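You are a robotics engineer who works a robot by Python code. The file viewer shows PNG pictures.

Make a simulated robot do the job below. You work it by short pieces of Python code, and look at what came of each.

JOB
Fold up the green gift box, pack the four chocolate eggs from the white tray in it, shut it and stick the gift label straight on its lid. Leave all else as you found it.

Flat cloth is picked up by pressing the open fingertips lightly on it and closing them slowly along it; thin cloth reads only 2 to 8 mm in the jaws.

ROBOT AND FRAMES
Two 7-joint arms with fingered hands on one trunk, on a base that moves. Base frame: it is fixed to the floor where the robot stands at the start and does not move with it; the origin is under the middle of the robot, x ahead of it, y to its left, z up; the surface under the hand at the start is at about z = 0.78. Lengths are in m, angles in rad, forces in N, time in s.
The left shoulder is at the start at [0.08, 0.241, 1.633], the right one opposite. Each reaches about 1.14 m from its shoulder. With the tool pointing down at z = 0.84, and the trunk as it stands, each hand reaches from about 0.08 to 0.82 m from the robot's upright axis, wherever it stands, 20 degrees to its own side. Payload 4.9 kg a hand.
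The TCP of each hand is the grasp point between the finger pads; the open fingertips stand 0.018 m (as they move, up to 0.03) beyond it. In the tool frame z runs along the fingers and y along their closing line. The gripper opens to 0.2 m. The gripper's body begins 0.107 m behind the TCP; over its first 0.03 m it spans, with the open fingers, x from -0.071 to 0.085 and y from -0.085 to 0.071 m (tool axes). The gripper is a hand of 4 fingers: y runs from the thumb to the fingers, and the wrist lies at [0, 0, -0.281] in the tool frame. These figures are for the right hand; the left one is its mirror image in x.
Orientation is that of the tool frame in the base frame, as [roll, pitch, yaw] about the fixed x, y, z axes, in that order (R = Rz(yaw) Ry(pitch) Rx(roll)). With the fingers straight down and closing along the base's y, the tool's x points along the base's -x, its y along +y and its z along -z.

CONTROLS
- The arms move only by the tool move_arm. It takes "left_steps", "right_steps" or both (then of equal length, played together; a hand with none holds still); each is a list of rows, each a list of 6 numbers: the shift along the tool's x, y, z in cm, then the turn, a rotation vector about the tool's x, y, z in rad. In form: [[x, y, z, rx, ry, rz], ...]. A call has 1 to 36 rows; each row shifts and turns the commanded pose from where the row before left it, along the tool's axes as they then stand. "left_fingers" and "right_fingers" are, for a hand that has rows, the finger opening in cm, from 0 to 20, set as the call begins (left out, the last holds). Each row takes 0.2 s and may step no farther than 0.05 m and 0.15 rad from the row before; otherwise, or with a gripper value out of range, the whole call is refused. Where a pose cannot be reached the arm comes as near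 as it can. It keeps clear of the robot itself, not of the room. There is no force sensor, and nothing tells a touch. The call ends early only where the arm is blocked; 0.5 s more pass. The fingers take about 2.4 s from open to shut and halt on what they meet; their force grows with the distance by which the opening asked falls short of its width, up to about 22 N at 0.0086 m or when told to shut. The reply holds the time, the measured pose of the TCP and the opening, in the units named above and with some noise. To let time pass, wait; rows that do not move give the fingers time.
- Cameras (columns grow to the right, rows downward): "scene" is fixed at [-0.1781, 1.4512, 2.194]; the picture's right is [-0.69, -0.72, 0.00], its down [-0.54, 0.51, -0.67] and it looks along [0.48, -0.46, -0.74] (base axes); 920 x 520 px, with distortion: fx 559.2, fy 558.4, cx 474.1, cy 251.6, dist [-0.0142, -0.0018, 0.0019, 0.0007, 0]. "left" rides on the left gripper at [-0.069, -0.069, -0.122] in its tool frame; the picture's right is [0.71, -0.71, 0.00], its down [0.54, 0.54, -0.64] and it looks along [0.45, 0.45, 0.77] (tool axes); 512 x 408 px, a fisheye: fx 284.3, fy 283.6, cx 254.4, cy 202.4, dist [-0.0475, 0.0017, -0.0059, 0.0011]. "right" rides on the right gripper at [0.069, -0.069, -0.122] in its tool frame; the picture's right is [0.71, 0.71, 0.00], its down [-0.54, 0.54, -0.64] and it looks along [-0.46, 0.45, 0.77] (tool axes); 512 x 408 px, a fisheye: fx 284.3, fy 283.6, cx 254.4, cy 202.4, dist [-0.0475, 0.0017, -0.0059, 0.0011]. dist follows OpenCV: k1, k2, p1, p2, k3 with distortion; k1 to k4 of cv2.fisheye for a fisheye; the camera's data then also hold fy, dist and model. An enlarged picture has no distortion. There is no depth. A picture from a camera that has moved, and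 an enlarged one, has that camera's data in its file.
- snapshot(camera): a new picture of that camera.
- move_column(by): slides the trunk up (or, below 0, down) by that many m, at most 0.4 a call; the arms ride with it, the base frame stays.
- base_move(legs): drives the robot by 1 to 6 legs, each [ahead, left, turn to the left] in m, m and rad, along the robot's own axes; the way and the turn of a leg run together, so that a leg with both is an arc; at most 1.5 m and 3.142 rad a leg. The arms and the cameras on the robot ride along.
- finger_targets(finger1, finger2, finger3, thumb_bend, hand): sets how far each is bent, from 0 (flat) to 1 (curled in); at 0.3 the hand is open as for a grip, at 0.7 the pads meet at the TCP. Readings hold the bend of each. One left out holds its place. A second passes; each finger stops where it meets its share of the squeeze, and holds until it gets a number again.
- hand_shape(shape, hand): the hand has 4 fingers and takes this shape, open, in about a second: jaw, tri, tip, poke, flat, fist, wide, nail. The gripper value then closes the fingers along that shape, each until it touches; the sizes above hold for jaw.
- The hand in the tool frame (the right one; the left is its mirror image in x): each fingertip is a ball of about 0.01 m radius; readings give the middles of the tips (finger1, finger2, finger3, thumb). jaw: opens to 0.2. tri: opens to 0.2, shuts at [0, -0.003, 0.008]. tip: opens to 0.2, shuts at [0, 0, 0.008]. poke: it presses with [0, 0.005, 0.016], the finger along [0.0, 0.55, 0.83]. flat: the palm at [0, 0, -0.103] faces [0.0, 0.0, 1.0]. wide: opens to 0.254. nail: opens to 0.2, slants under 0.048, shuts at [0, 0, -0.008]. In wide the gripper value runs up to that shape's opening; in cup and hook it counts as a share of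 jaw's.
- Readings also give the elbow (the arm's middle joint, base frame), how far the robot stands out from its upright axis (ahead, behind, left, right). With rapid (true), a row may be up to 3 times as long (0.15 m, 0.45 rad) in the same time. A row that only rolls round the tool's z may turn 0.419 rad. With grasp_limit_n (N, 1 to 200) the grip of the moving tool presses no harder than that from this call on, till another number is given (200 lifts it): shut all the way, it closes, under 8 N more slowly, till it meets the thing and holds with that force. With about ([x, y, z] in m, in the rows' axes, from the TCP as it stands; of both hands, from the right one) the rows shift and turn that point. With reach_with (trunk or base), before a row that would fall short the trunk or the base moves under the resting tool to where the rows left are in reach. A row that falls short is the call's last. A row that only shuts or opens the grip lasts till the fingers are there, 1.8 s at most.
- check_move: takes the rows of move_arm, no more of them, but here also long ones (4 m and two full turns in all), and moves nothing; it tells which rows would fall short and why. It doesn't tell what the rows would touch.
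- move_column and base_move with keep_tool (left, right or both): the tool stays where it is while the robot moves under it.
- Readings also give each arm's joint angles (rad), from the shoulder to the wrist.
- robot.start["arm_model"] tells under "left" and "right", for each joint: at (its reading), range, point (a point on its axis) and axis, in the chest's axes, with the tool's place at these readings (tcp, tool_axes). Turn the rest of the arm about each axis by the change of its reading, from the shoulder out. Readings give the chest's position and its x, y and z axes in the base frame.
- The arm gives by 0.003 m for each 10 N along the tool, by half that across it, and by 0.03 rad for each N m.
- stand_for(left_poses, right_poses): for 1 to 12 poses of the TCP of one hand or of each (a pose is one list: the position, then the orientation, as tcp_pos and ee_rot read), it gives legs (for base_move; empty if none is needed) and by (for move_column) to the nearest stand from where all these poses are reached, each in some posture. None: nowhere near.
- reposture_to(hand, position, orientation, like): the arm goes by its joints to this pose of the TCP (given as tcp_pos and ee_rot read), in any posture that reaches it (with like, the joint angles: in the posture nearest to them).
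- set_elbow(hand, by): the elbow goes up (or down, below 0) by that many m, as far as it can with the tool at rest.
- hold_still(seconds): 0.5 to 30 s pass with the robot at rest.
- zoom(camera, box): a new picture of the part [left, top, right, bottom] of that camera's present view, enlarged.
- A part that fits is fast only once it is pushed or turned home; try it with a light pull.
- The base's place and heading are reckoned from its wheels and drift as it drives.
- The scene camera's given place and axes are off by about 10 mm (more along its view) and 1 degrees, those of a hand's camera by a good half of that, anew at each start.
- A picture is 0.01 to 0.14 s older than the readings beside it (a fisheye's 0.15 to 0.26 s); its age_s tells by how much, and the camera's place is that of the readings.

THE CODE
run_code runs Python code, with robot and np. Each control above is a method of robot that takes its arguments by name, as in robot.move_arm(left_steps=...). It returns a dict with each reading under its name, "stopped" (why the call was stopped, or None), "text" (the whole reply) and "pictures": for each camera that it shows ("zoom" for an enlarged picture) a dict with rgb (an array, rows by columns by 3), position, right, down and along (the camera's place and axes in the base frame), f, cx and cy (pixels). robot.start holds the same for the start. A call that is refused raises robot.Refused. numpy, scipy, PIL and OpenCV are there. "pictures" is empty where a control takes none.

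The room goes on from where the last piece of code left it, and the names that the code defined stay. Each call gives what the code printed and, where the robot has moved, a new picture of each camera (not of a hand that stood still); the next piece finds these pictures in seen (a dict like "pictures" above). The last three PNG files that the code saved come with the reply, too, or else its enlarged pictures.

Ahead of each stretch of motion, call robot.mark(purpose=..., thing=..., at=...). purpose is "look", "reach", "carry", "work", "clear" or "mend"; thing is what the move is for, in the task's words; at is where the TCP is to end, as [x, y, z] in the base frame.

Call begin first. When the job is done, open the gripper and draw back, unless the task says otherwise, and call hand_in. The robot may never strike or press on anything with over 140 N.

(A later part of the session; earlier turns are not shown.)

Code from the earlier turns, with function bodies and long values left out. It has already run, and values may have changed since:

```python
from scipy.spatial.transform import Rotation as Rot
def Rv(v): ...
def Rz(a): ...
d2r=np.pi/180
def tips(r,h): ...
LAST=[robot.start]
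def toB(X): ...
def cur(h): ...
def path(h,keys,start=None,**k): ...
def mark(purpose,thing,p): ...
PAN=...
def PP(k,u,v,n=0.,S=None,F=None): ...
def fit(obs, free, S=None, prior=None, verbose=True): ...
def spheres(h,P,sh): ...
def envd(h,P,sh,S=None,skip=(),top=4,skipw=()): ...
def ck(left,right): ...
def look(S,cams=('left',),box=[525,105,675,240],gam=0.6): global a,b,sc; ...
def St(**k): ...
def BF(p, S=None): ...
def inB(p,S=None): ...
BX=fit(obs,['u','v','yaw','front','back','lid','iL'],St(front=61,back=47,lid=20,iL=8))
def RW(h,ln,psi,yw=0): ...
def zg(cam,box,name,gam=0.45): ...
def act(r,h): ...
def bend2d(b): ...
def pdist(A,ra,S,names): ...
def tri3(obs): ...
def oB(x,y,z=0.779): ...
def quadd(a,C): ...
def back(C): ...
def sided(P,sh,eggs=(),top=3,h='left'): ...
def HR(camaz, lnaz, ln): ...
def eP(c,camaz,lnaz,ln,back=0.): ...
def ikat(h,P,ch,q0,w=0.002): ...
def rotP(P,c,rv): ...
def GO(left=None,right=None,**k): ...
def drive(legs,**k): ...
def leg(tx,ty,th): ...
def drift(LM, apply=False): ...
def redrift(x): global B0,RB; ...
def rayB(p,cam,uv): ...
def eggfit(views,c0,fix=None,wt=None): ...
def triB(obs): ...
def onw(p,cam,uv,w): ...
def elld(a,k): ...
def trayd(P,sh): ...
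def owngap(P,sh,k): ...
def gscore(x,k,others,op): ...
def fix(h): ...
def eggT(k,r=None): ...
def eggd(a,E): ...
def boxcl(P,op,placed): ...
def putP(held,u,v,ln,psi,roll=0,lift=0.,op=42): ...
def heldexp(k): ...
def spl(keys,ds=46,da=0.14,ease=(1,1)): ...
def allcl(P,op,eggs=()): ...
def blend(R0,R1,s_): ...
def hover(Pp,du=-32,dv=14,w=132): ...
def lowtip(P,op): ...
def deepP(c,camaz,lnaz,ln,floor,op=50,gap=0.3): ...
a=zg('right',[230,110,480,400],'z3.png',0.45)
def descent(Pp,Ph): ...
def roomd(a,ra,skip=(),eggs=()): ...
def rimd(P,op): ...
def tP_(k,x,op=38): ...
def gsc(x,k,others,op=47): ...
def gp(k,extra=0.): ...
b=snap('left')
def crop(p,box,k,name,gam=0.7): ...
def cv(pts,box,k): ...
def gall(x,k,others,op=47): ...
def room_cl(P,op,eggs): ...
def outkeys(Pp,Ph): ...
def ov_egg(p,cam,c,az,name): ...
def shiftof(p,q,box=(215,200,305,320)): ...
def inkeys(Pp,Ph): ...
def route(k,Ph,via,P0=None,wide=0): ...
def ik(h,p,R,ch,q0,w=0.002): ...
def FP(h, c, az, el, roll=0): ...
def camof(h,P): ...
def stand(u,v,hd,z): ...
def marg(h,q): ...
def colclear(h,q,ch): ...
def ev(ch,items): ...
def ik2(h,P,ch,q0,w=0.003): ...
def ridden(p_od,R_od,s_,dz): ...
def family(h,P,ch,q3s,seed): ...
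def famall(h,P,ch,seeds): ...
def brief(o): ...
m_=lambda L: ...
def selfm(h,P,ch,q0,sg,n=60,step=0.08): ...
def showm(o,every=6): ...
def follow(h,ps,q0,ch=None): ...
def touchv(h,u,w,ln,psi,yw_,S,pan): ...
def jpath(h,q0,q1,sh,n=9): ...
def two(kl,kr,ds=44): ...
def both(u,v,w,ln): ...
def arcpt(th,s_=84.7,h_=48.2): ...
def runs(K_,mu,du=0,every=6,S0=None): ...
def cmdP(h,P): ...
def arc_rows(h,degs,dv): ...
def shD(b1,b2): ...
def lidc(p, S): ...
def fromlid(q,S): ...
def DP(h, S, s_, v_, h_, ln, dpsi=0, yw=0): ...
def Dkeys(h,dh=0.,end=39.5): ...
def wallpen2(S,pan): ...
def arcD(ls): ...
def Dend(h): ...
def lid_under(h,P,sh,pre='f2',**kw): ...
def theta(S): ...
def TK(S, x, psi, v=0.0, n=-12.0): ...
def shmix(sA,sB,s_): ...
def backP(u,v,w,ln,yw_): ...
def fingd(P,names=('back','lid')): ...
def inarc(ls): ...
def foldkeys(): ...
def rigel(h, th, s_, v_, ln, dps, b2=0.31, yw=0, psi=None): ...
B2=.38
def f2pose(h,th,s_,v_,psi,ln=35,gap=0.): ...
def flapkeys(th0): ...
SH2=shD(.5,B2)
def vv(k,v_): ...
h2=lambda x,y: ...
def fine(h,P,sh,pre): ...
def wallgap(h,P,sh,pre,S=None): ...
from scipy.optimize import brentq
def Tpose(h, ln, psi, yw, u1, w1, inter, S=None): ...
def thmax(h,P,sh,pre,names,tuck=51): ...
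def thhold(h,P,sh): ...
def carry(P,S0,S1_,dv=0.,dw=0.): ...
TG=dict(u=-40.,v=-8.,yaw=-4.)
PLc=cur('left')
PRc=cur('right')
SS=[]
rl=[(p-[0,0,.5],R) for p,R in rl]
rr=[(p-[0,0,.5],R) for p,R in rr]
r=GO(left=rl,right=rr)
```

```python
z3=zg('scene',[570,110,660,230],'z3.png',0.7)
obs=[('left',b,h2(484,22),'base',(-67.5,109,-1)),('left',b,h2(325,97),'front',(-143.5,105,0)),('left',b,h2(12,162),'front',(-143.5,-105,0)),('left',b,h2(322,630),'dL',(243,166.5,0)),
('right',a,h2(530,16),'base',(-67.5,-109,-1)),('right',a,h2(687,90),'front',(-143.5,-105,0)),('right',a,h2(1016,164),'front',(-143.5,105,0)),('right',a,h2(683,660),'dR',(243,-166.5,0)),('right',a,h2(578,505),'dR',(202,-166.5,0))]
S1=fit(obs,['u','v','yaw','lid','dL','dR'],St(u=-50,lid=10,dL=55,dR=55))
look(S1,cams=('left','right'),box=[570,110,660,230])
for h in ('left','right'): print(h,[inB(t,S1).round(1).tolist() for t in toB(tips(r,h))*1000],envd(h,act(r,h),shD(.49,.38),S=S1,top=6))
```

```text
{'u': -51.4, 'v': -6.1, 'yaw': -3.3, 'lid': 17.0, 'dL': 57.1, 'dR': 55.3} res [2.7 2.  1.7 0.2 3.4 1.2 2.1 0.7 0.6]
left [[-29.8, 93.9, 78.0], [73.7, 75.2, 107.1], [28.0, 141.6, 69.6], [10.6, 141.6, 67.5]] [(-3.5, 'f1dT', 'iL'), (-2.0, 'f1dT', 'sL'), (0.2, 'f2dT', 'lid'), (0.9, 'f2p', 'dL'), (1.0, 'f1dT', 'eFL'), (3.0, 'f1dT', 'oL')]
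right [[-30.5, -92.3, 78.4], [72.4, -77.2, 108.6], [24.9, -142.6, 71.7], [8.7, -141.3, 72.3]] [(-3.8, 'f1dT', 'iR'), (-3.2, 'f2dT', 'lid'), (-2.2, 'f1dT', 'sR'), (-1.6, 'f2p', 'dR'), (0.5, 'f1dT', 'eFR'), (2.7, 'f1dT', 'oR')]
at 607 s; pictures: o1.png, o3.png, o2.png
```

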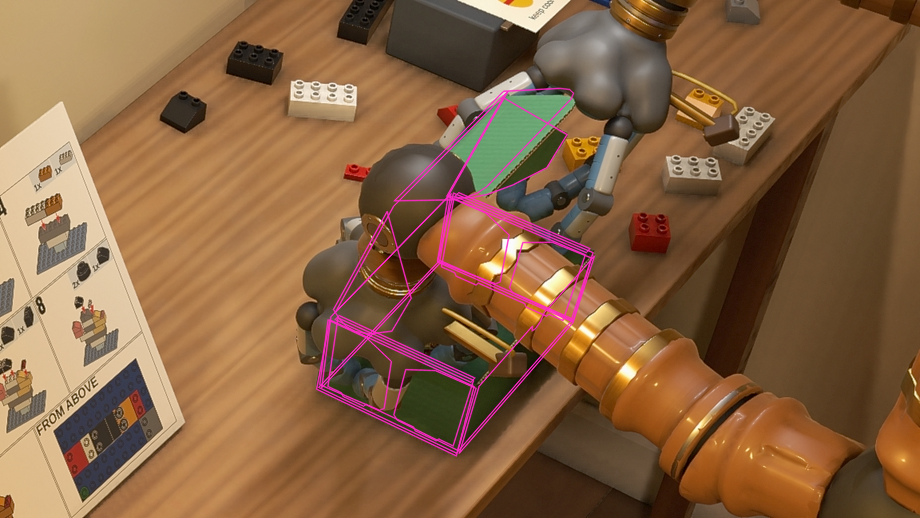

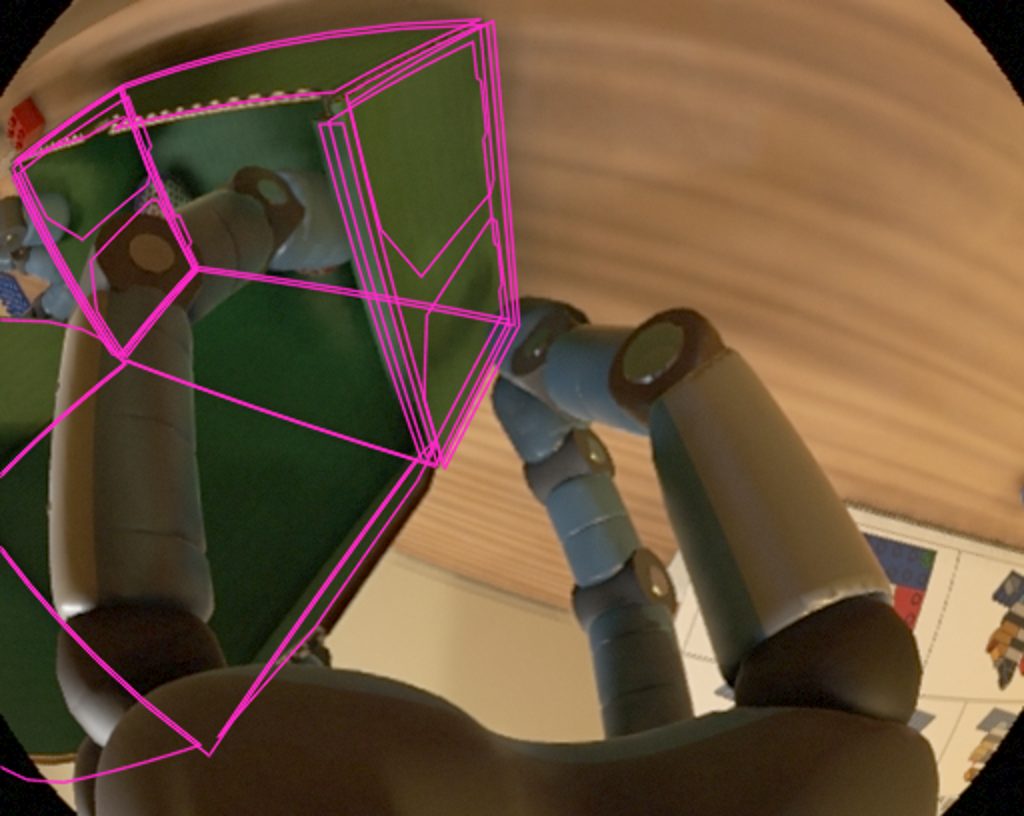

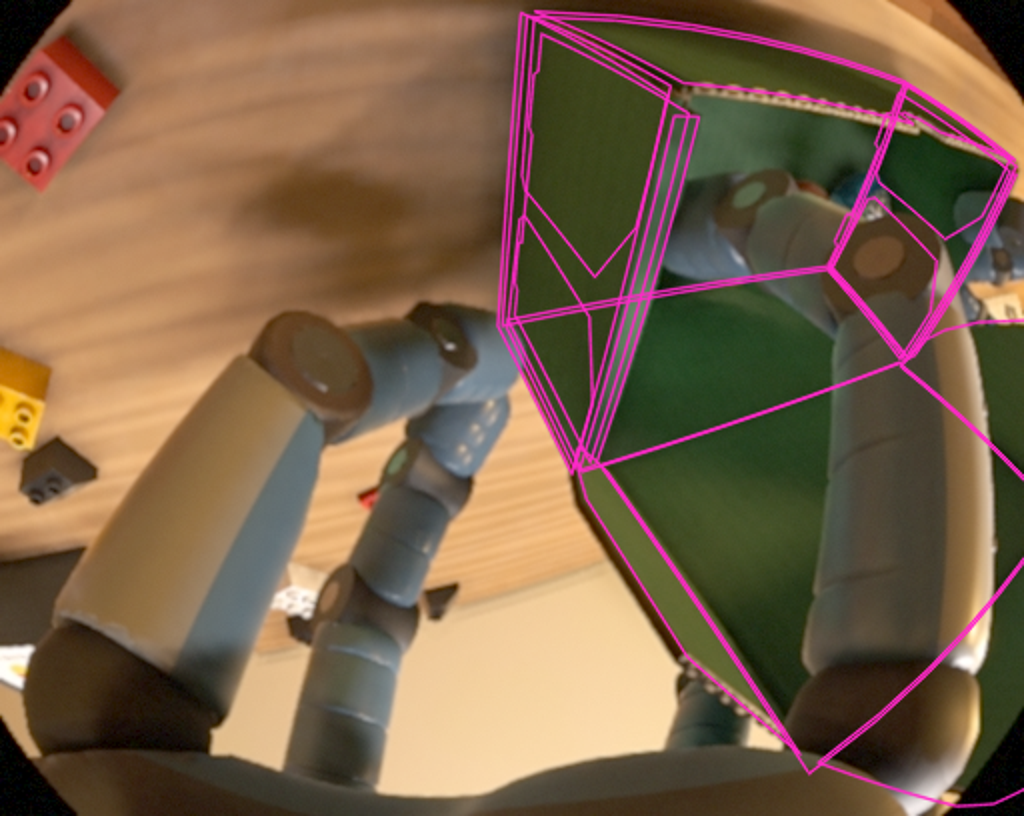

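```python
BX.update({k:float(S1[k]) for k in ('u','v','yaw','lid','dL','dR')}); BX['tuck']=51.
T2=np.array([0,bend2d(B2)[-1][0],8.])
def RL2(ln,psi,tw): return RW('left',ln,psi)@Rz(ROLL*d2r)@Rv([0,tw*d2r,0])
for ROLL in (45,-45): print(ROLL,(RW('left',0,0)@Rz(ROLL*d2r))[:,1].round(2))
ROLL=[k for k in (45,-45) if (RW('left',0,0)@Rz(k*d2r))[1,1]<-0.9][0]
def tkpose(S,x,v_,ln,psi,tw,gap=0.):
    R=RL2(ln,psi,tw); return (PP('tuck',276+x,v_,-12-gap,S=S)-R@T2,R)
q0=LAST[0]['left_joint angles']
for ln,dps,tw in ((60,-18,0),(60,-18,15),(60,-18,-15),(60,-18,-30),(60,-18,30),(64,-14,-20),(64,-14,20),(66,-18,-20),(66,-18,20)):
    out=[]
    for th,tk in ((3,51),(26,58)):
        S=St(lid=th+3,tuck=tk,dL=93); P=tkpose(S,34,60,ln,th+dps,tw); a_,ra,na=spheres('left',P,SH2); T={n[:2]:lidc(a_[i],S).round(0).tolist() for i,n in enumerate(na) if n.endswith('T')}
        q,e,el=follow('left',[P]*4,q0)[-1]; out.append((q.round(2).tolist(),round(e,1)))
        if th==3: print(ln,dps,tw,T,'z',P[1][:,2].round(2),envd('left',P,SH2,S=S,top=3,skip=('f2dT',),skipw=('dL',)))
    print('     ',out)
```

```text
45 [-0.06 -1.    0.  ]
-45 [ 1.   -0.06  0.  ]
60 -18 0 {'f1': [107.0, 105.0, 100.0], 'f2': [162.0, 60.0, 19.0], 'f3': [85.0, 105.0, 33.0], 'th': [80.0, 110.0, 46.0]} z [-0.18 -0.86 -0.48] [(4.8, 'f2d', 'tuck'), (12.8, 'f3d', 'lid'), (60.4, 'thd', 'sL')]
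      [([0.25, 0.09, -0.03, 1.49, 1.06, -1.72, -1.35], np.float64(0.0)), ([0.25, -0.11, -0.01, 1.64, 1.05, -1.51, -1.74], np.float64(0.0))]
60 -18 15 {'f1': [99.0, 92.0, 100.0], 'f2': [162.0, 60.0, 19.0], 'f3': [86.0, 107.0, 33.0], 'th': [80.0, 110.0, 46.0]} z [ 0.08 -0.84 -0.53] [(3.7, 'f2d', 'tuck'), (18.6, 'f3d', 'lid'), (60.9, 'thd', 'sL')]
      [([0.24, -0.08, -0.03, 1.71, 0.99, -1.49, -1.3], np.float64(0.0)), ([0.24, -0.26, -0.02, 1.74, 1.11, -1.22, -1.79], np.float64(0.0))]
60 -18 -15 {'f1': [113.0, 118.0, 96.0], 'f2': [162.0, 60.0, 19.0], 'f3': [84.0, 103.0, 34.0], 'th': [80.0, 110.0, 46.0]} z [-0.42 -0.81 -0.4 ] [(5.5, 'f2d', 'tuck'), (5.8, 'f3m', 'lid'), (59.2, 'thd', 'sL')]
      [([0.22, 0.27, -0.01, 1.2, 1.09, -1.91, -1.43], np.float64(0.0)), ([0.25, 0.06, -0.04, 1.47, 1.01, -1.75, -1.73], np.float64(0.0))]
60 -18 -30 {'f1': [118.0, 131.0, 88.0], 'f2': [162.0, 60.0, 19.0], 'f3': [83.0, 101.0, 36.0], 'th': [80.0, 110.0, 46.0]} z [-0.64 -0.71 -0.29] [(-2.0, 'f3m', 'lid'), (5.9, 'f2d', 'tuck'), (28.3, 'wrist', 'CARD')]
      [([0.32, 0.5, -0.32, 0.78, 1.24, -1.98, -1.55], np.float64(0.0)), ([0.23, 0.23, -0.09, 1.25, 0.99, -1.92, -1.75], np.float64(0.0))]
60 -18 30 {'f1': [90.0, 79.0, 97.0], 'f2': [162.0, 60.0, 19.0], 'f3': [88.0, 109.0, 34.0], 'th': [80.0, 110.0, 46.0]} z [ 0.33 -0.77 -0.55] [(2.4, 'f2d', 'tuck'), (22.5, 'f3d', 'lid'), (60.8, 'thd', 'sL')]
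      [([0.2, -0.24, -0.05, 1.87, 0.9, -1.19, -1.24], np.float64(0.0)), ([0.27, -0.4, -0.09, 1.78, 1.21, -0.89, -1.92], np.float64(0.0))]
64 -14 -20 {'f1': [106.0, 118.0, 91.0], 'f2': [162.0, 60.0, 19.0], 'f3': [80.0, 96.0, 30.0], 'th': [75.0, 104.0, 41.0]} z [-0.46 -0.82 -0.34] [(-3.0, 'f3m', 'lid'), (5.3, 'f2d', 'tuck'), (50.1, 'thm', 'sL')]
      [([0.2, 0.32, 0.01, 1.06, 1.12, -1.93, -1.56], np.float64(0.0)), ([0.25, 0.12, -0.05, 1.37, 1.05, -1.78, -1.83], np.float64(0.0))]
64 -14 20 {'f1': [89.0, 81.0, 95.0], 'f2': [162.0, 60.0, 19.0], 'f3': [83.0, 103.0, 29.0], 'th': [75.0, 104.0, 41.0]} z [ 0.21 -0.86 -0.47] [(2.4, 'f2d', 'tuck'), (13.5, 'f3d', 'lid'), (52.5, 'thm', 'sL')]
      [([0.25, -0.15, -0.04, 1.73, 1.06, -1.32, -1.39], np.float64(0.0)), ([0.31, -0.3, -0.07, 1.68, 1.26, -1.11, -1.98], np.float64(0.0))]
66 -18 -20 {'f1': [109.0, 115.0, 95.0], 'f2': [162.0, 60.0, 19.0], 'f3': [80.0, 93.0, 36.0], 'th': [75.0, 101.0, 47.0]} z [-0.48 -0.83 -0.28] [(-3.0, 'f3m', 'lid'), (5.0, 'f2d', 'tuck'), (47.7, 'thm', 'sL')]
      [([0.18, 0.33, 0.03, 1.0, 1.15, -1.94, -1.54], np.float64(0.0)), ([0.24, 0.14, -0.04, 1.3, 1.09, -1.8, -1.82], np.float64(0.0))]
66 -18 20 {'f1': [94.0, 78.0, 101.0], 'f2': [162.0, 60.0, 19.0], 'f3': [82.0, 100.0, 35.0], 'th': [75.0, 101.0, 47.0]} z [ 0.18 -0.87 -0.46] [(2.6, 'f2d', 'tuck'), (16.9, 'f3d', 'lid'), (51.1, 'thm', 'sL')]
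      [([0.25, -0.15, -0.04, 1.71, 1.07, -1.35, -1.33], np.float64(0.0)), ([0.31, -0.29, -0.07, 1.67, 1.26, -1.14, -1.91], np.float64(0.0))]
at 607 s; pictures: none, as the robot has not moved
```

```python
def R2(h,ln,psi,tw):
    sg=1 if h=='left' else -1; return RW(h,ln,psi)@Rz(45*sg*d2r)@Rv([0,sg*tw*d2r,0])
def tkp(h,S,x,v_,ln,psi,tw,gap=0.):
    R=R2(h,ln,psi,tw); return (PP('tuck',276+x,v_*(1 if h=='left' else -1),-12-gap,S=S)-R@T2,R)
def tipsL(h,P,S,sh=SH2):
    a_,ra,na=spheres(h,P,sh); return {n[:2]:lidc(a_[i],S).round(0).tolist() for i,n in enumerate(na) if n.endswith('T')}
for tw in (5,15,25):
  for th,tk in ((3,51),(26,58),(38,59)):
    S=St(lid=th+3,tuck=tk,dL=93,dR=93); P=tkp('right',S,34,60,60,min(th,28)-22,tw)
    q,e,el=follow('right',[P]*4,LAST[0]['right_joint angles'])[-1]; print(tw,th,tipsL('right',P,S),q.round(2),round(e,1),el.round(0),envd('right',P,SH2,S=S,top=2,skipw=('dR','tuck')))
S0=St(lid=6.5,dL=53,dR=53)
WAY={}
for h,sg in (('left',1),('right',-1)):
    Pc=cur(h); p=inB(Pc[0]); E=tkp(h,S0,34,128,60,3.5-22,15,13); print(h,p.round(0),inB(E[0]).round(0),np.linalg.norm(Rot.from_matrix(E[1]@Pc[1].T).as_rotvec())/d2r)
    ks=[(BF(p+[5,-4.5*sg,0]),Pc[1]),(BF(p+[11,-4.5*sg,9]),Pc[1]),(BF(p+[15,0*sg,24]),Pc[1])]
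    ks2=[ks[-1],(BF(p+[16,48*sg,38]),blend(Pc[1],E[1],.08)),(BF(p+[20,72*sg,62]),blend(Pc[1],E[1],.55)),(BF(inB(E[0])+[0,12*sg,0]),E[1])]
    WAY[h]=(ks,ks2)
l2,r2=two(WAY['left'][1],WAY['right'][1],ds=40); rl=WAY['left'][0]+l2; rr=WAY['right'][0]+r2
for h,ps in (('left',rl),('right',rr)):
    for i,P in enumerate(ps): print(h[0],i,inB(P[0]).round(0),envd(h,P,SH2,S=S0,top=3))
print(ck(rl,rr))
```

```text
5 3 {'f1': [110.0, -100.0, 104.0], 'f2': [162.0, -60.0, 19.0], 'f3': [87.0, -106.0, 39.0], 'th': [82.0, -110.0, 51.0]} [ 0.77  0.55 -1.09  1.1   1.53 -1.61 -1.45] 0.0 [-428. -301.  415.] [(18.2, 'f3d', 'lid'), (62.6, 'thd', 'sR')]
5 26 {'f1': [107.0, -100.0, 108.0], 'f2': [160.0, -60.0, 22.0], 'f3': [84.0, -106.0, 42.0], 'th': [79.0, -110.0, 55.0]} [ 1.1   0.36 -1.23  1.3   1.41 -1.51 -1.82] 0.0 [-514. -263.  371.] [(20.5, 'f3m', 'lid'), (31.6, 'thd', 'sR')]
5 38 {'f1': [123.0, -100.0, 116.0], 'f2': [159.0, -60.0, 23.0], 'f3': [88.0, -106.0, 56.0], 'th': [86.0, -110.0, 69.0]} [ 1.21  0.3  -1.28  1.3   1.36 -1.52 -1.9 ] 0.0 [-534. -243.  361.] [(11.1, 'thd', 'sR'), (11.7, 'thd', 'oR')]
15 3 {'f1': [104.0, -92.0, 105.0], 'f2': [162.0, -60.0, 19.0], 'f3': [88.0, -107.0, 39.0], 'th': [82.0, -110.0, 51.0]} [ 0.97  0.45 -1.18  1.31  1.42 -1.5  -1.37] 0.0 [-483. -287.  389.] [(22.1, 'f3d', 'lid'), (63.0, 'thd', 'sR')]
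15 26 {'f1': [102.0, -92.0, 108.0], 'f2': [160.0, -60.0, 22.0], 'f3': [85.0, -107.0, 42.0], 'th': [79.0, -110.0, 55.0]} [ 1.36  0.21 -1.32  1.42  1.3  -1.46 -1.85] 0.0 [-553. -209.  349.] [(24.6, 'f2dT', 'lid'), (31.4, 'thd', 'sR')]
15 38 {'f1': [117.0, -92.0, 118.0], 'f2': [159.0, -60.0, 23.0], 'f3': [89.0, -107.0, 55.0], 'th': [86.0, -110.0, 69.0]} [ 1.51  0.1  -1.34  1.41  1.2  -1.54 -1.97] 0.0 [-559. -167.  341.] [(10.8, 'thd', 'sR'), (11.4, 'thd', 'oR')]
25 3 {'f1': [99.0, -83.0, 103.0], 'f2': [162.0, -60.0, 19.0], 'f3': [89.0, -109.0, 39.0], 'th': [82.0, -110.0, 51.0]} [ 1.19  0.32 -1.29  1.49  1.27 -1.42 -1.33] 0.0 [-530. -251.  364.] [(24.8, 'f2dT', 'lid'), (63.1, 'thd', 'sR')]
25 26 {'f1': [96.0, -83.0, 107.0], 'f2': [160.0, -60.0, 22.0], 'f3': [86.0, -109.0, 43.0], 'th': [79.0, -110.0, 55.0]} [ 1.81  0.26 -1.84  1.51  1.41 -1.22 -1.86] 0.0 [-604. -215.  350.] [(24.6, 'f2dT', 'lid'), (29.8, 'f1dT', 'front')]
25 38 {'f1': [111.0, -83.0, 117.0], 'f2': [159.0, -60.0, 23.0], 'f3': [90.0, -109.0, 55.0], 'th': [86.0, -110.0, 69.0]} [ 1.84  0.37 -1.99  1.48  1.56 -1.09 -1.96] 0.0 [-629. -250.  362.] [(10.3, 'thd', 'sR'), (11.0, 'thd', 'oR')]
left [ 16. 137.  80.] [ 24. 180. 181.] 40.12462668527335
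right [  12. -144.   80.] [  24. -180.  181.] 40.977263578294284
l 0 [ 21. 132.  80.] [(-13.5, 'f2p', 'dL'), (-10.6, 'f2p', 'lid'), (-1.1, 'f1dT', 'iL')]
l 1 [ 27. 132.  89.] [(-9.7, 'f2p', 'dL'), (-9.5, 'f2p', 'lid'), (1.7, 'f1dT', 'iL')]
l 2 [ 31. 137. 104.] [(-3.1, 'f2p', 'dL'), (-2.8, 'f2p', 'lid'), (2.6, 'f2p', 'tuck')]
l 3 [ 31. 152. 106.] [(5.4, 'f2p', 'dL'), (5.7, 'f2p', 'lid'), (12.5, 'f2p', 'tuck')]
l 4 [ 31. 177. 114.] [(14.5, 'f2dT', 'dL'), (14.8, 'f2dT', 'lid'), (32.1, 'f2p', 'tuck')]
l 5 [ 33. 194. 124.] [(21.9, 'f1dT', 'dL'), (27.0, 'f2dT', 'lid'), (43.5, 'f2m', 'tuck')]
l 6 [ 35. 206. 134.] [(31.2, 'f1dT', 'dL'), (37.2, 'f2dT', 'lid'), (48.5, 'f2d', 'tuck')]
l 7 [ 36. 209. 146.] [(35.6, 'f2dT', 'dL'), (41.3, 'f2dT', 'lid'), (47.0, 'f2dT', 'tuck')]
l 8 [ 32. 205. 162.] [(39.5, 'f2dT', 'dL'), (42.1, 'f2dT', 'lid'), (45.8, 'f2dT', 'tuck')]
l 9 [ 27. 198. 174.] [(43.0, 'f1dT', 'dL'), (44.3, 'f2dT', 'tuck'), (45.7, 'f2dT', 'lid')]
l 10 [ 24. 192. 181.] [(40.5, 'thdT', 'dL'), (42.0, 'f2dT', 'tuck'), (49.1, 'f2dT', 'lid')]
r 0 [  17. -139.   80.] [(-11.6, 'f2p', 'lid'), (-10.5, 'f2p', 'dR'), (-6.5, 'f1dT', 'iR')]
r 1 [  23. -139.   89.] [(-5.7, 'f2p', 'dR'), (-5.1, 'f2p', 'lid'), (-2.1, 'f1dT', 'sR')]
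r 2 [  27. -144.  104.] [(0.4, 'f2p', 'lid'), (0.7, 'f2p', 'dR'), (7.9, 'f2p', 'tuck')]
r 3 [  27. -159.  106.] [(5.4, 'f2d', 'lid'), (6.0, 'f2d', 'dR'), (14.2, 'f1dT', 'sR')]
r 4 [  28. -184.  114.] [(19.2, 'f2dT', 'dR'), (19.8, 'f2dT', 'lid'), (36.8, 'f1dT', 'oR')]
r 5 [  29. -201.  124.] [(27.7, 'f1dT', 'dR'), (33.3, 'f2dT', 'lid'), (49.6, 'f2m', 'tuck')]
r 6 [  31. -212.  134.] [(37.9, 'f1dT', 'dR'), (43.8, 'f2dT', 'lid'), (54.6, 'f2d', 'tuck')]
r 7 [  32. -215.  146.] [(39.7, 'f2dT', 'dR'), (47.7, 'f2dT', 'lid'), (53.1, 'f2dT', 'tuck')]
r 8 [  30. -210.  162.] [(42.7, 'f2dT', 'dR'), (46.7, 'f2dT', 'lid'), (50.3, 'f2dT', 'tuck')]
r 9 [  26. -200.  174.] [(44.8, 'f1dT', 'dR'), (46.0, 'f2dT', 'tuck'), (47.4, 'f2dT', 'lid')]
r 10 [  24. -192.  181.] [(40.5, 'thdT', 'dR'), (42.0, 'f2dT', 'tuck'), (49.1, 'f2dT', 'lid')]
every row is in reach
at 607 s; pictures: scene
```

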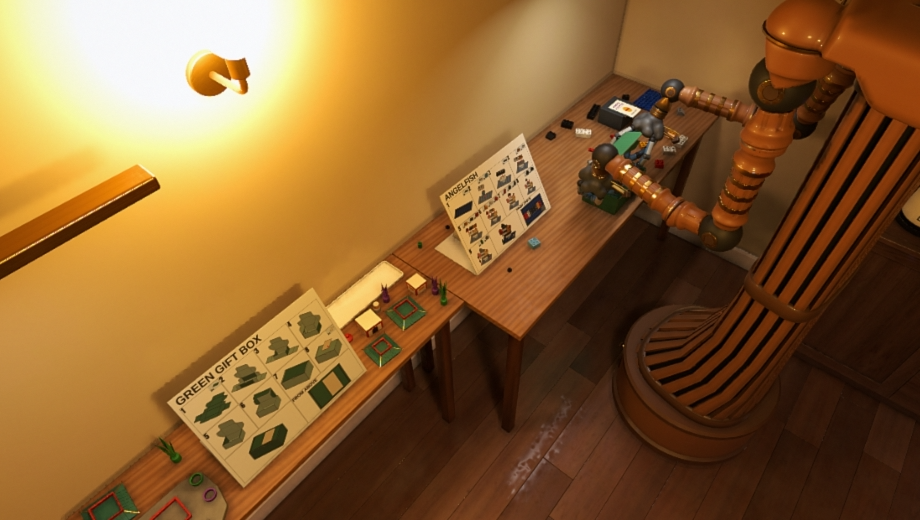

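```python
TW=13
for h,sg,dv in (('left',1,4),('right',-1,7)):
    Pc=cur(h); p=inB(Pc[0]); E=tkp(h,S0,34,124,60,3.5-22,TW,13)
    ks=[(BF(p+[3,-dv*sg,0]),Pc[1]),(BF(p+[12,-dv*sg,7]),Pc[1]),(BF(p+[19,(4-dv)*sg,23]),Pc[1])]
    ks2=[ks[-1],(BF(p+[20,(50-dv)*sg,38]),blend(Pc[1],E[1],.1)),(BF(p+[20,(66-dv)*sg,66]),blend(Pc[1],E[1],.6)),E]
    WAY[h]=(ks,ks2)
l2,r2=two(WAY['left'][1],WAY['right'][1],ds=40); rl=WAY['left'][0]+l2; rr=WAY['right'][0]+r2
for h,ps in (('left',rl),('right',rr)): print([envd(h,P,SH2,S=S0,top=1)[0] for P in ps])
mark('mend','green gift box (side flaps sprang out; take a better hold)',rr[-1][0])
r=GO(left=rl,right=rr)
look(S0,cams=('left','right'),box=[545,85,675,225])
```

```text
[(-13.5, 'f2p', 'dL'), (-8.7, 'f2p', 'dL'), (0.2, 'f2p', 'dL'), (9.3, 'f2p', 'dL'), (16.9, 'f1d', 'dL'), (17.4, 'f1dT', 'dL'), (25.0, 'f1dT', 'dL'), (27.4, 'f2dT', 'dL'), (31.5, 'f2dT', 'lid'), (31.4, 'f2dT', 'tuck'), (25.0, 'thdT', 'dL')]
[(-13.5, 'f2p', 'lid'), (-7.1, 'f2p', 'dR'), (0.9, 'f2p', 'dR'), (9.6, 'f2m', 'lid'), (19.0, 'f2dT', 'dR'), (21.2, 'f1dT', 'dR'), (28.3, 'f2dT', 'dR'), (29.0, 'f2dT', 'dR'), (33.4, 'f2dT', 'dR'), (32.2, 'f2dT', 'tuck'), (25.0, 'thdT', 'dR')]
t 609.8 stopped None base [0.0841, 0.0052, -0.029] chest z 1.5622
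  left tcpB [-15.7 172.  181.3] err [1.5 4.  0.2] [-5.  0.  6.] w 0.047 fingers [0.49, 0.38, 0.68, 0.7]
    tipsB [[-75.2, 156.4, 188.0], [7.1, 120.0, 251.3], [-3.6, 165.3, 174.0], [-18.8, 170.8, 167.4]] q [0.3, -0.031, 0.072, 1.693, 1.021, -1.696, -1.304]
  right tcpB [ -38.4 -181.3  182.5] err [-1.   1.6  1.4] [-1. -4. -8.] w 0.047 fingers [0.49, 0.38, 0.68, 0.7]
    tipsB [[-93.9, -156.8, 193.6], [-9.9, -131.0, 251.9], [-24.3, -176.1, 176.5], [-41.1, -180.4, 174.0]] q [0.972, 0.548, -1.173, 1.229, 1.508, -1.55, -1.438]
at 611 s; pictures: scene, right, left, o1.png, o3.png, o2.png
```

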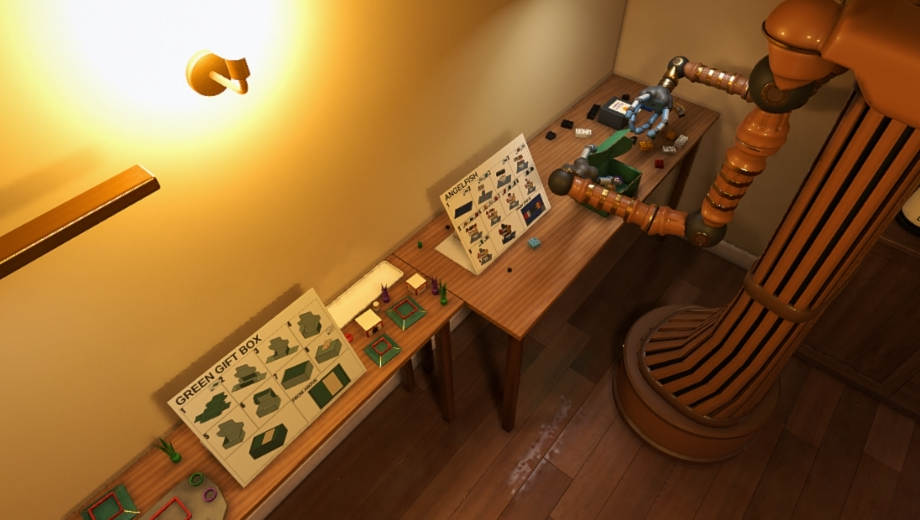

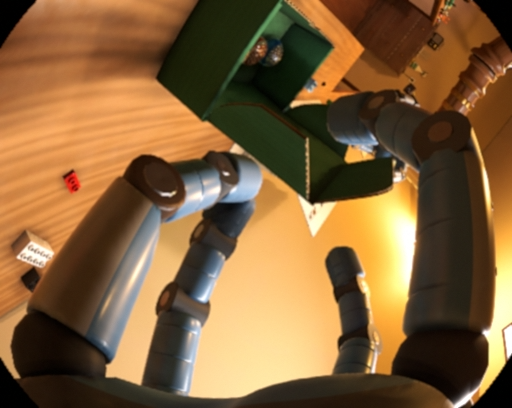

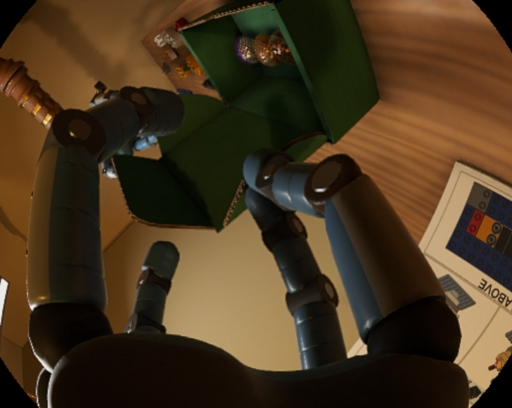

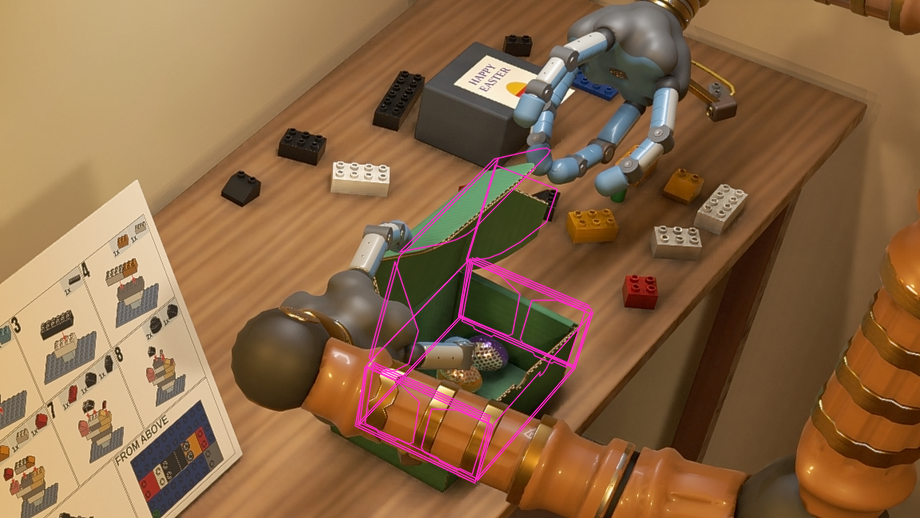

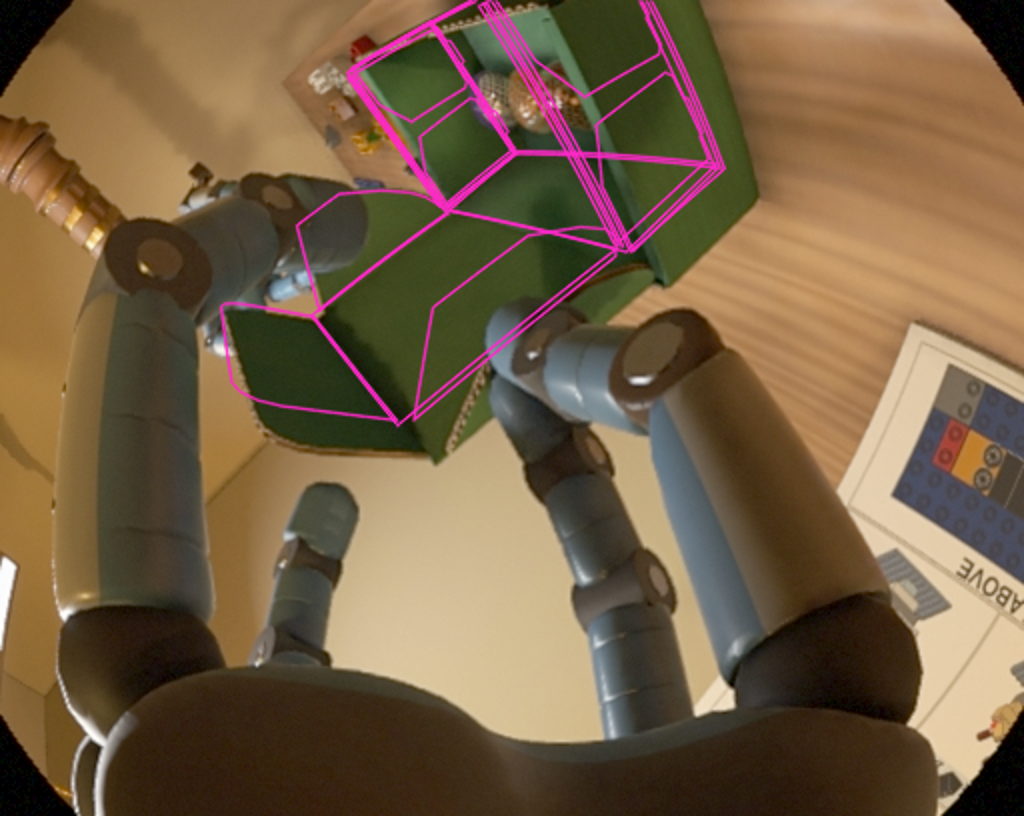

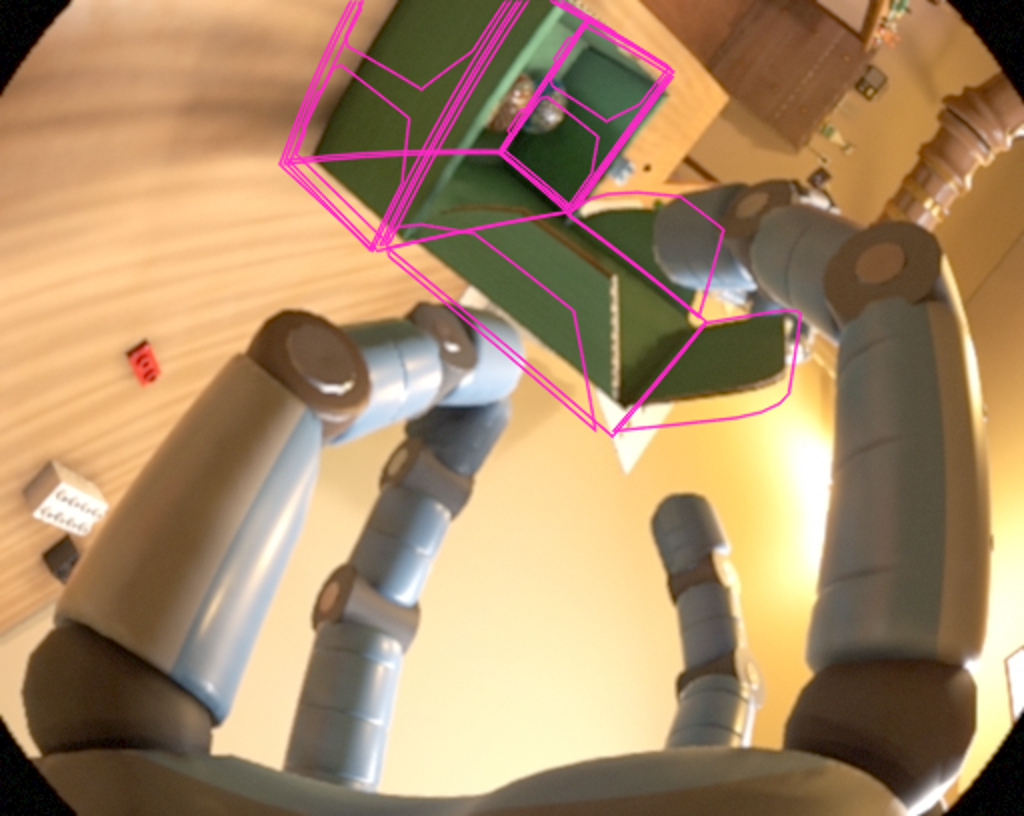

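```python
z1=zg('left',[100,0,400,250],'z1.png',0.45); z2=zg('right',[140,0,410,230],'z2.png',0.5); z3=zg('scene',[575,115,655,225],'z3.png',0.7)
```

```text
at 611 s; pictures: z1.png, z2.png, z3.png
```

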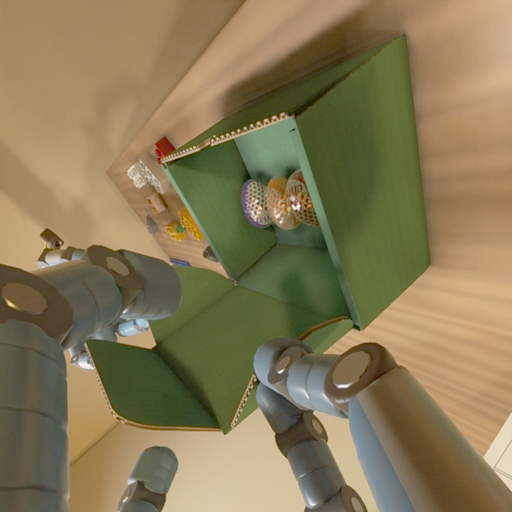

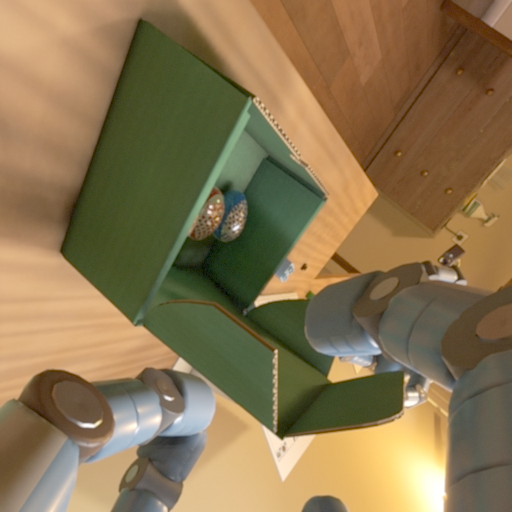

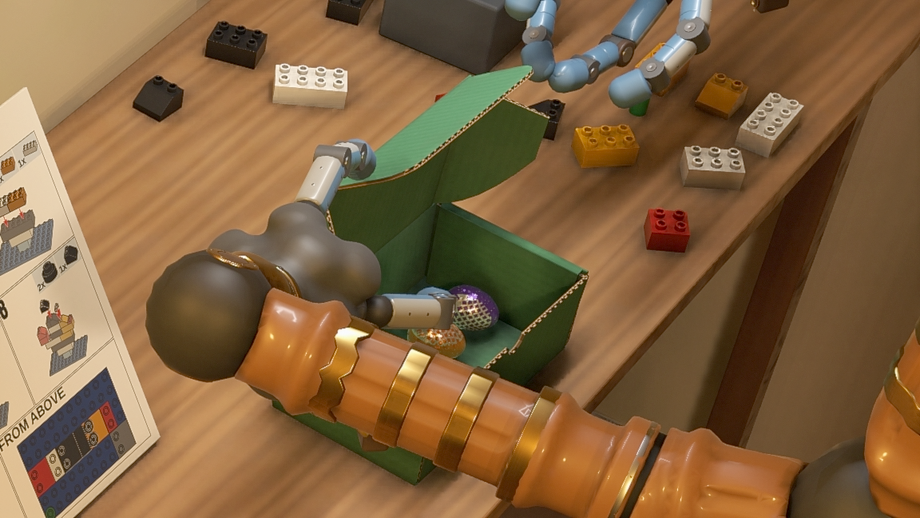

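```python
obs=[('left',z1,(405,35),'base',(-67.5,109,-1)),('left',z1,(431,265),'base',(67.5,109,-1)),('left',z1,(289,116),'front',(-143.5,105,0)),('left',z1,(163,160),'front',(-143.5,-105,0)),('left',z1,(225,432),'lid',(276,97.5,0)),('left',z1,(86,342),'tuck',(347,-78,0)),('left',z1,(154,348),'lid',(276,-97.5,0)),
('right',z2,(140,18),'base',(-67.5,-109,-1)),('right',z2,(61,251),'base',(67.5,-109,-1)),('right',z2,(256,99),'front',(-143.5,-105,0)),('right',z2,(326,196),'front',(-143.5,105,0)),('right',z2,(276,351),'dR',(243,-166.5,0)),('right',z2,(215,304),'dR',(202,-166.5,0)),('right',z2,(281,437),'lid',(276,-97.5,0)),('right',z2,(402,372),'tuck',(347,78,0)),('right',z2,(403,410),'tuck',(347,-78,0)),
('scene',z3,(586,275),'front',(-143.5,-105,0)),('scene',z3,(414,484),'base',(-67.5,109,-1)),('scene',z3,(549,118),'dR',(243,-166.5,0)),('scene',z3,(470,76),'tuck',(276,-93,-1.5))]
S1=fit(obs,['u','v','yaw','lid','dR','tuck'],St(u=-40,v=15,lid=6,dL=53,dR=53))
BX.update({k:float(S1[k]) for k in ('u','v','yaw','lid','dR','tuck')}); BX['dL']=53.
look(BX,cams=('left','right'),box=[545,85,675,225])
for h in ('left','right'): print(h,[lidc(t,BX).round(1).tolist() for t in toB(tips(r,h))*1000],envd(h,act(r,h),shD(.49,.38),top=3))
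for nm,o_ in (('purple',[(z1,'left',(258,203)),(z3,'scene',(472,308))]),('orange',[(z1,'left',(284,203)),(z3,'scene',(436,342))])): print(nm,inB(triB(o_)[0]).round(0))
print('blue',inB(onw(z2,'right',(229,216),20)).round(0),'red',inB(onw(z2,'right',(204,214),20)).round(0))
```

```text
{'u': -41.9, 'v': 19.6, 'yaw': -8.3, 'lid': 6.9, 'dR': 53.8, 'tuck': 52.7} res [1.7 0.6 2.7 1.4 3.5 2.2 4.4 1.3 2.2 2.  1.  0.4 0.4 4.  2.8 1.9 0.9 2.2
 1.4 1.9]
left [[116.9, 130.6, 115.3], [174.0, 106.4, 24.5], [98.1, 149.7, 46.9], [92.6, 153.0, 63.1]] [(1.1, 'f3dT', 'dL'), (10.9, 'f2dT', 'tuck'), (38.6, 'f2dT', 'lid')]
right [[120.6, -182.0, 88.5], [173.2, -144.4, 5.3], [98.6, -191.1, 18.2], [97.2, -197.8, 34.4]] [(48.6, 'f2dT', 'tuck'), (50.2, 'f1dT', 'dR'), (52.9, 'f2dT', 'lid')]
purple [  6. -77.  20.]
orange [ -1. -11.  30.]
blue [-4. 62. 20.] red [ 3. 16. 20.]
at 611 s; pictures: o1.png, o3.png, o2.png
```

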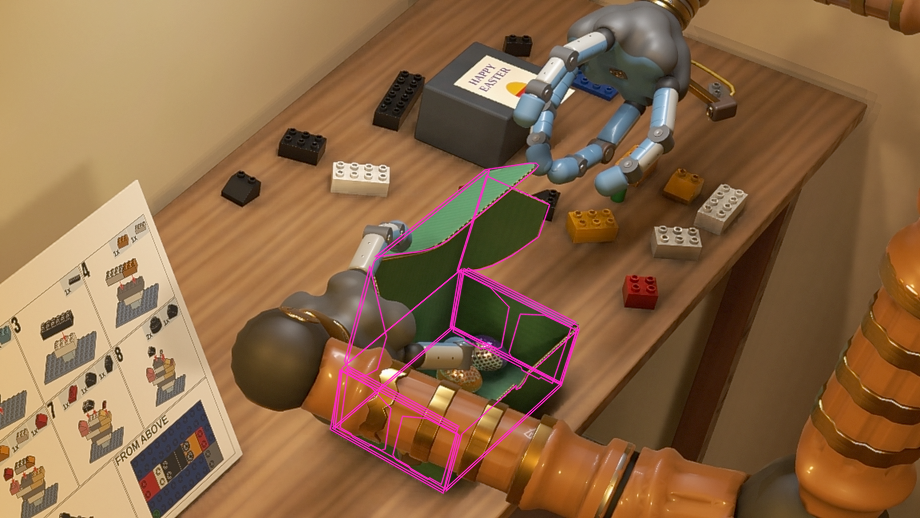

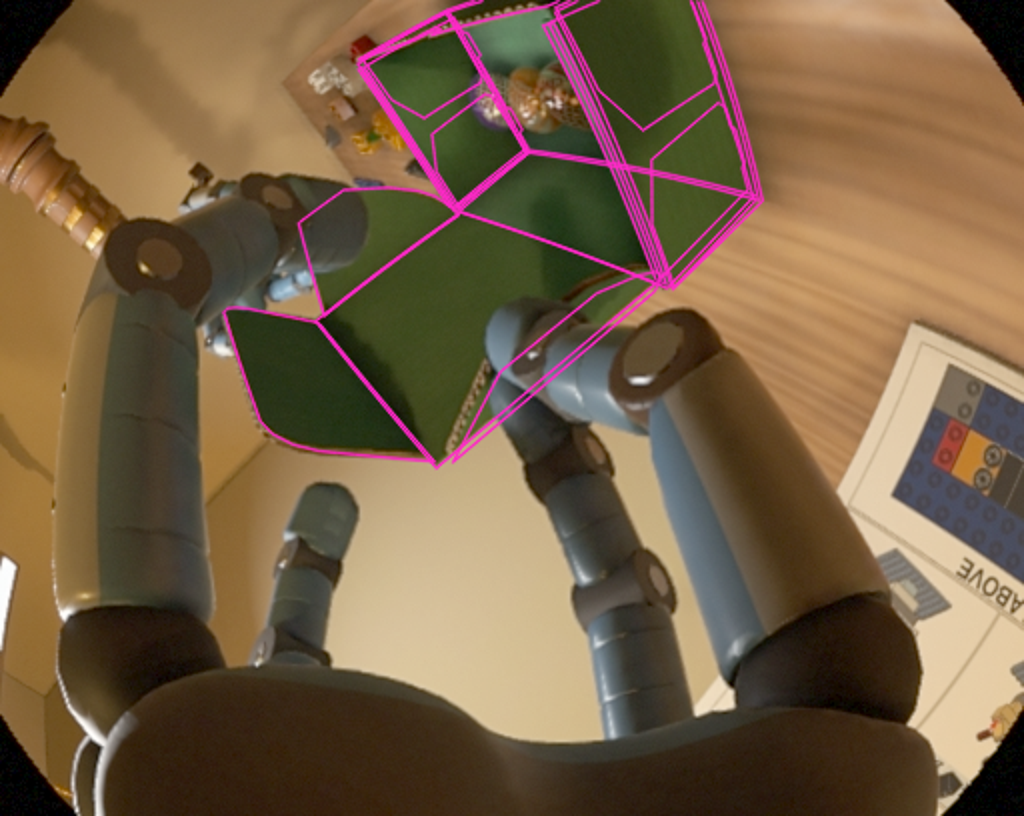

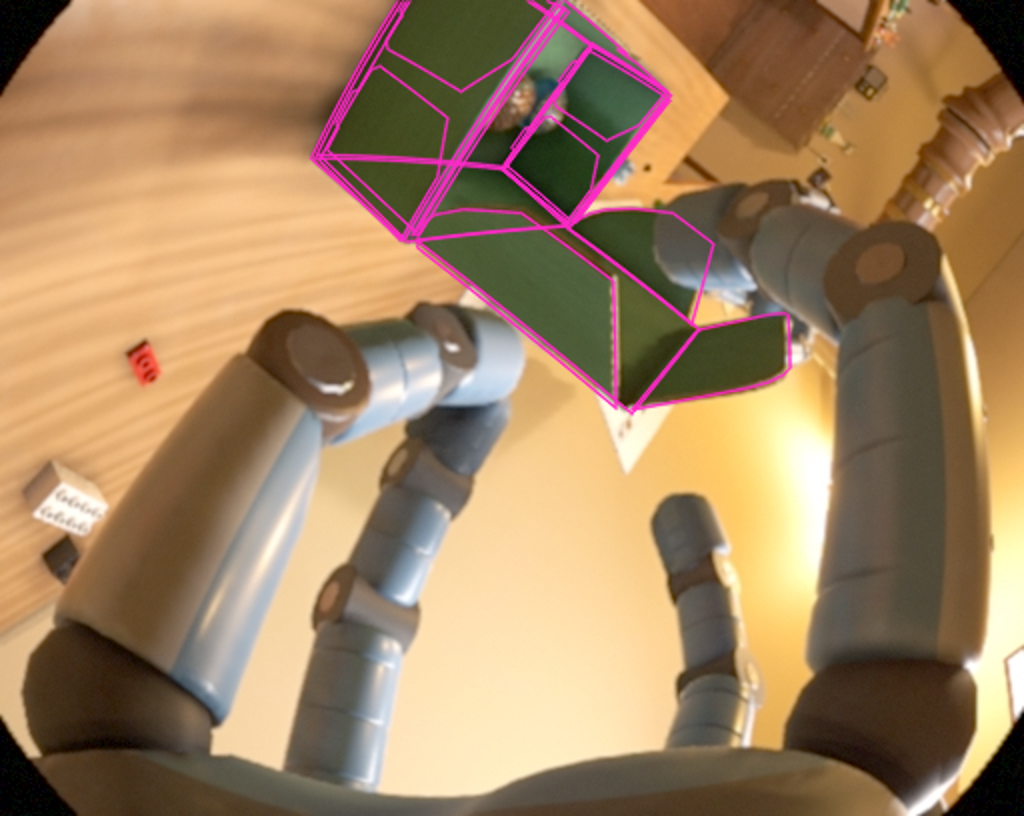

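```python
th0=theta(BX); X_=31; DPS2=-22.5; LN2=60.5; OV={'left':-2.5,'right':1.}
def fk_(h,th,tk,v_,gap,x=X_,ln=None,psi=None): return tkp(h,St(lid=th+90-BX['back'],tuck=tk),x,v_+OV[h],LN2 if ln is None else ln,th+DPS2 if psi is None else psi,TW,gap)
PU=[(108,10,53),(99,9,53),(90,8.5,55),(82,7.5,64),(74,6,74),(67,4.5,84),(61,3,93)]
for v_,g_,d_ in PU:
    P=fk_('right',th0,52.7,v_-1,g_); S=St(dR=d_); print(v_,tipsL('right',P,S),envd('right',P,SH2,S=S,top=3))
rl=path('left',[fk_('left',th0,52.7,108,10)+(3,)]); rr=path('right',[fk_('right',th0,52.7,108,10)+(3,)])
for P in rl: print(tipsL('left',P,BX),envd('left',P,SH2,S=St(dL=55),top=2))
for P in rr: print(tipsL('right',P,BX),envd('right',P,SH2,top=2))
AR2=[(th0+1,53,61,0),(8,54,61,0),(12.5,55,61,0),(17,56,61,0),(21.5,57,61,0),(26,58,61,0)]
for h in ('left','right'):
    ps=[fk_(h,th0,52.7,v_,g_) for v_,g_,_ in PU]+[fk_(h,*k) for k in AR2]
    for q,e,el in follow(h,ps,r[h+'_joint angles'])[::4]: print(h,q.round(2),round(e,1),el.round(0))
```

```text
108 {'f1': [112.0, -141.0, 98.0], 'f2': [168.0, -108.0, 11.0], 'f3': [93.0, -154.0, 32.0], 'th': [87.0, -157.0, 45.0]} [(9.0, 'thdT', 'dR'), (14.9, 'f2dT', 'tuck'), (28.5, 'f2dT', 'lid')]
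99 {'f1': [111.0, -132.0, 98.0], 'f2': [167.0, -99.0, 12.0], 'f3': [92.0, -145.0, 32.0], 'th': [87.0, -148.0, 45.0]} [(1.3, 'thdT', 'dR'), (9.9, 'f2dT', 'tuck'), (26.5, 'f2dT', 'lid')]
90 {'f1': [110.0, -123.0, 99.0], 'f2': [167.0, -90.0, 12.0], 'f3': [92.0, -136.0, 33.0], 'th': [86.0, -139.0, 46.0]} [(-3.9, 'thdT', 'dR'), (8.5, 'f2dT', 'tuck'), (26.2, 'f2dT', 'lid')]
82 {'f1': [110.0, -115.0, 99.0], 'f2': [166.0, -82.0, 13.0], 'f3': [91.0, -128.0, 33.0], 'th': [85.0, -131.0, 46.0]} [(-1.9, 'thdT', 'dR'), (7.5, 'f2dT', 'tuck'), (25.6, 'f2dT', 'lid')]
74 {'f1': [108.0, -107.0, 100.0], 'f2': [165.0, -74.0, 14.0], 'f3': [90.0, -120.0, 34.0], 'th': [84.0, -123.0, 47.0]} [(-0.2, 'thdT', 'dR'), (6.0, 'f2dT', 'tuck'), (24.8, 'f2dT', 'lid')]
67 {'f1': [107.0, -100.0, 101.0], 'f2': [163.0, -67.0, 15.0], 'f3': [88.0, -113.0, 35.0], 'th': [83.0, -116.0, 48.0]} [(0.0, 'f3dT', 'dR'), (4.5, 'f2dT', 'tuck'), (23.3, 'f3d', 'lid')]
61 {'f1': [106.0, -94.0, 102.0], 'f2': [162.0, -61.0, 16.0], 'f3': [87.0, -107.0, 36.0], 'th': [82.0, -110.0, 49.0]} [(-0.3, 'f3dT', 'dR'), (3.0, 'f2dT', 'tuck'), (19.9, 'f3d', 'lid')]
{'f1': [116.0, 131.0, 109.0], 'f2': [172.0, 102.0, 21.0], 'f3': [97.0, 148.0, 44.0], 'th': [92.0, 151.0, 57.0]} [(1.8, 'thdT', 'dL'), (9.6, 'f2dT', 'tuck')]
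{'f1': [114.0, 134.0, 104.0], 'f2': [170.0, 104.0, 16.0], 'f3': [95.0, 150.0, 38.0], 'th': [90.0, 153.0, 51.0]} [(4.6, 'thdT', 'dL'), (11.5, 'f2dT', 'tuck')]
{'f1': [112.0, 138.0, 98.0], 'f2': [168.0, 105.0, 11.0], 'f3': [93.0, 152.0, 32.0], 'th': [87.0, 155.0, 45.0]} [(9.3, 'thdT', 'dL'), (13.5, 'f2dT', 'tuck')]
{'f1': [114.0, -171.0, 91.0], 'f2': [171.0, -134.0, 7.0], 'f3': [96.0, -181.0, 24.0], 'th': [90.0, -185.0, 37.0]} [(37.5, 'f2dT', 'tuck'), (38.3, 'thdT', 'dR')]
{'f1': [113.0, -156.0, 95.0], 'f2': [169.0, -121.0, 9.0], 'f3': [94.0, -168.0, 28.0], 'th': [89.0, -172.0, 41.0]} [(24.5, 'thdT', 'dR'), (26.0, 'f2dT', 'tuck')]
{'f1': [112.0, -142.0, 98.0], 'f2': [168.0, -109.0, 11.0], 'f3': [93.0, -155.0, 32.0], 'th': [87.0, -158.0, 45.0]} [(10.9, 'thdT', 'dR'), (15.5, 'f2dT', 'tuck')]
left [ 0.3   0.06  0.06  1.57  1.01 -1.75 -1.37] 0.0 [-392.  367.  340.]
left [ 0.26  0.04  0.03  1.58  1.02 -1.69 -1.33] 0.0 [-401.  363.  339.]
left [ 0.25 -0.01  0.02  1.61  1.02 -1.62 -1.4 ] 0.0 [-423.  362.  336.]
left [ 0.26 -0.15  0.03  1.65  1.09 -1.44 -1.76] 0.0 [-486.  363.  335.]
right [ 1.05  0.44 -1.2   1.33  1.43 -1.5  -1.35] 0.0 [-495. -291.  387.]
right [ 1.03  0.41 -1.22  1.37  1.4  -1.46 -1.32] 0.0 [-497. -276.  380.]
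right [ 1.1   0.34 -1.25  1.41  1.35 -1.45 -1.39] 0.0 [-514. -254.  367.]
right [ 1.42  0.07 -1.29  1.48  1.16 -1.51 -1.81] 0.0 [-552. -152.  339.]
at 611 s; pictures: none, as the robot has not moved
```

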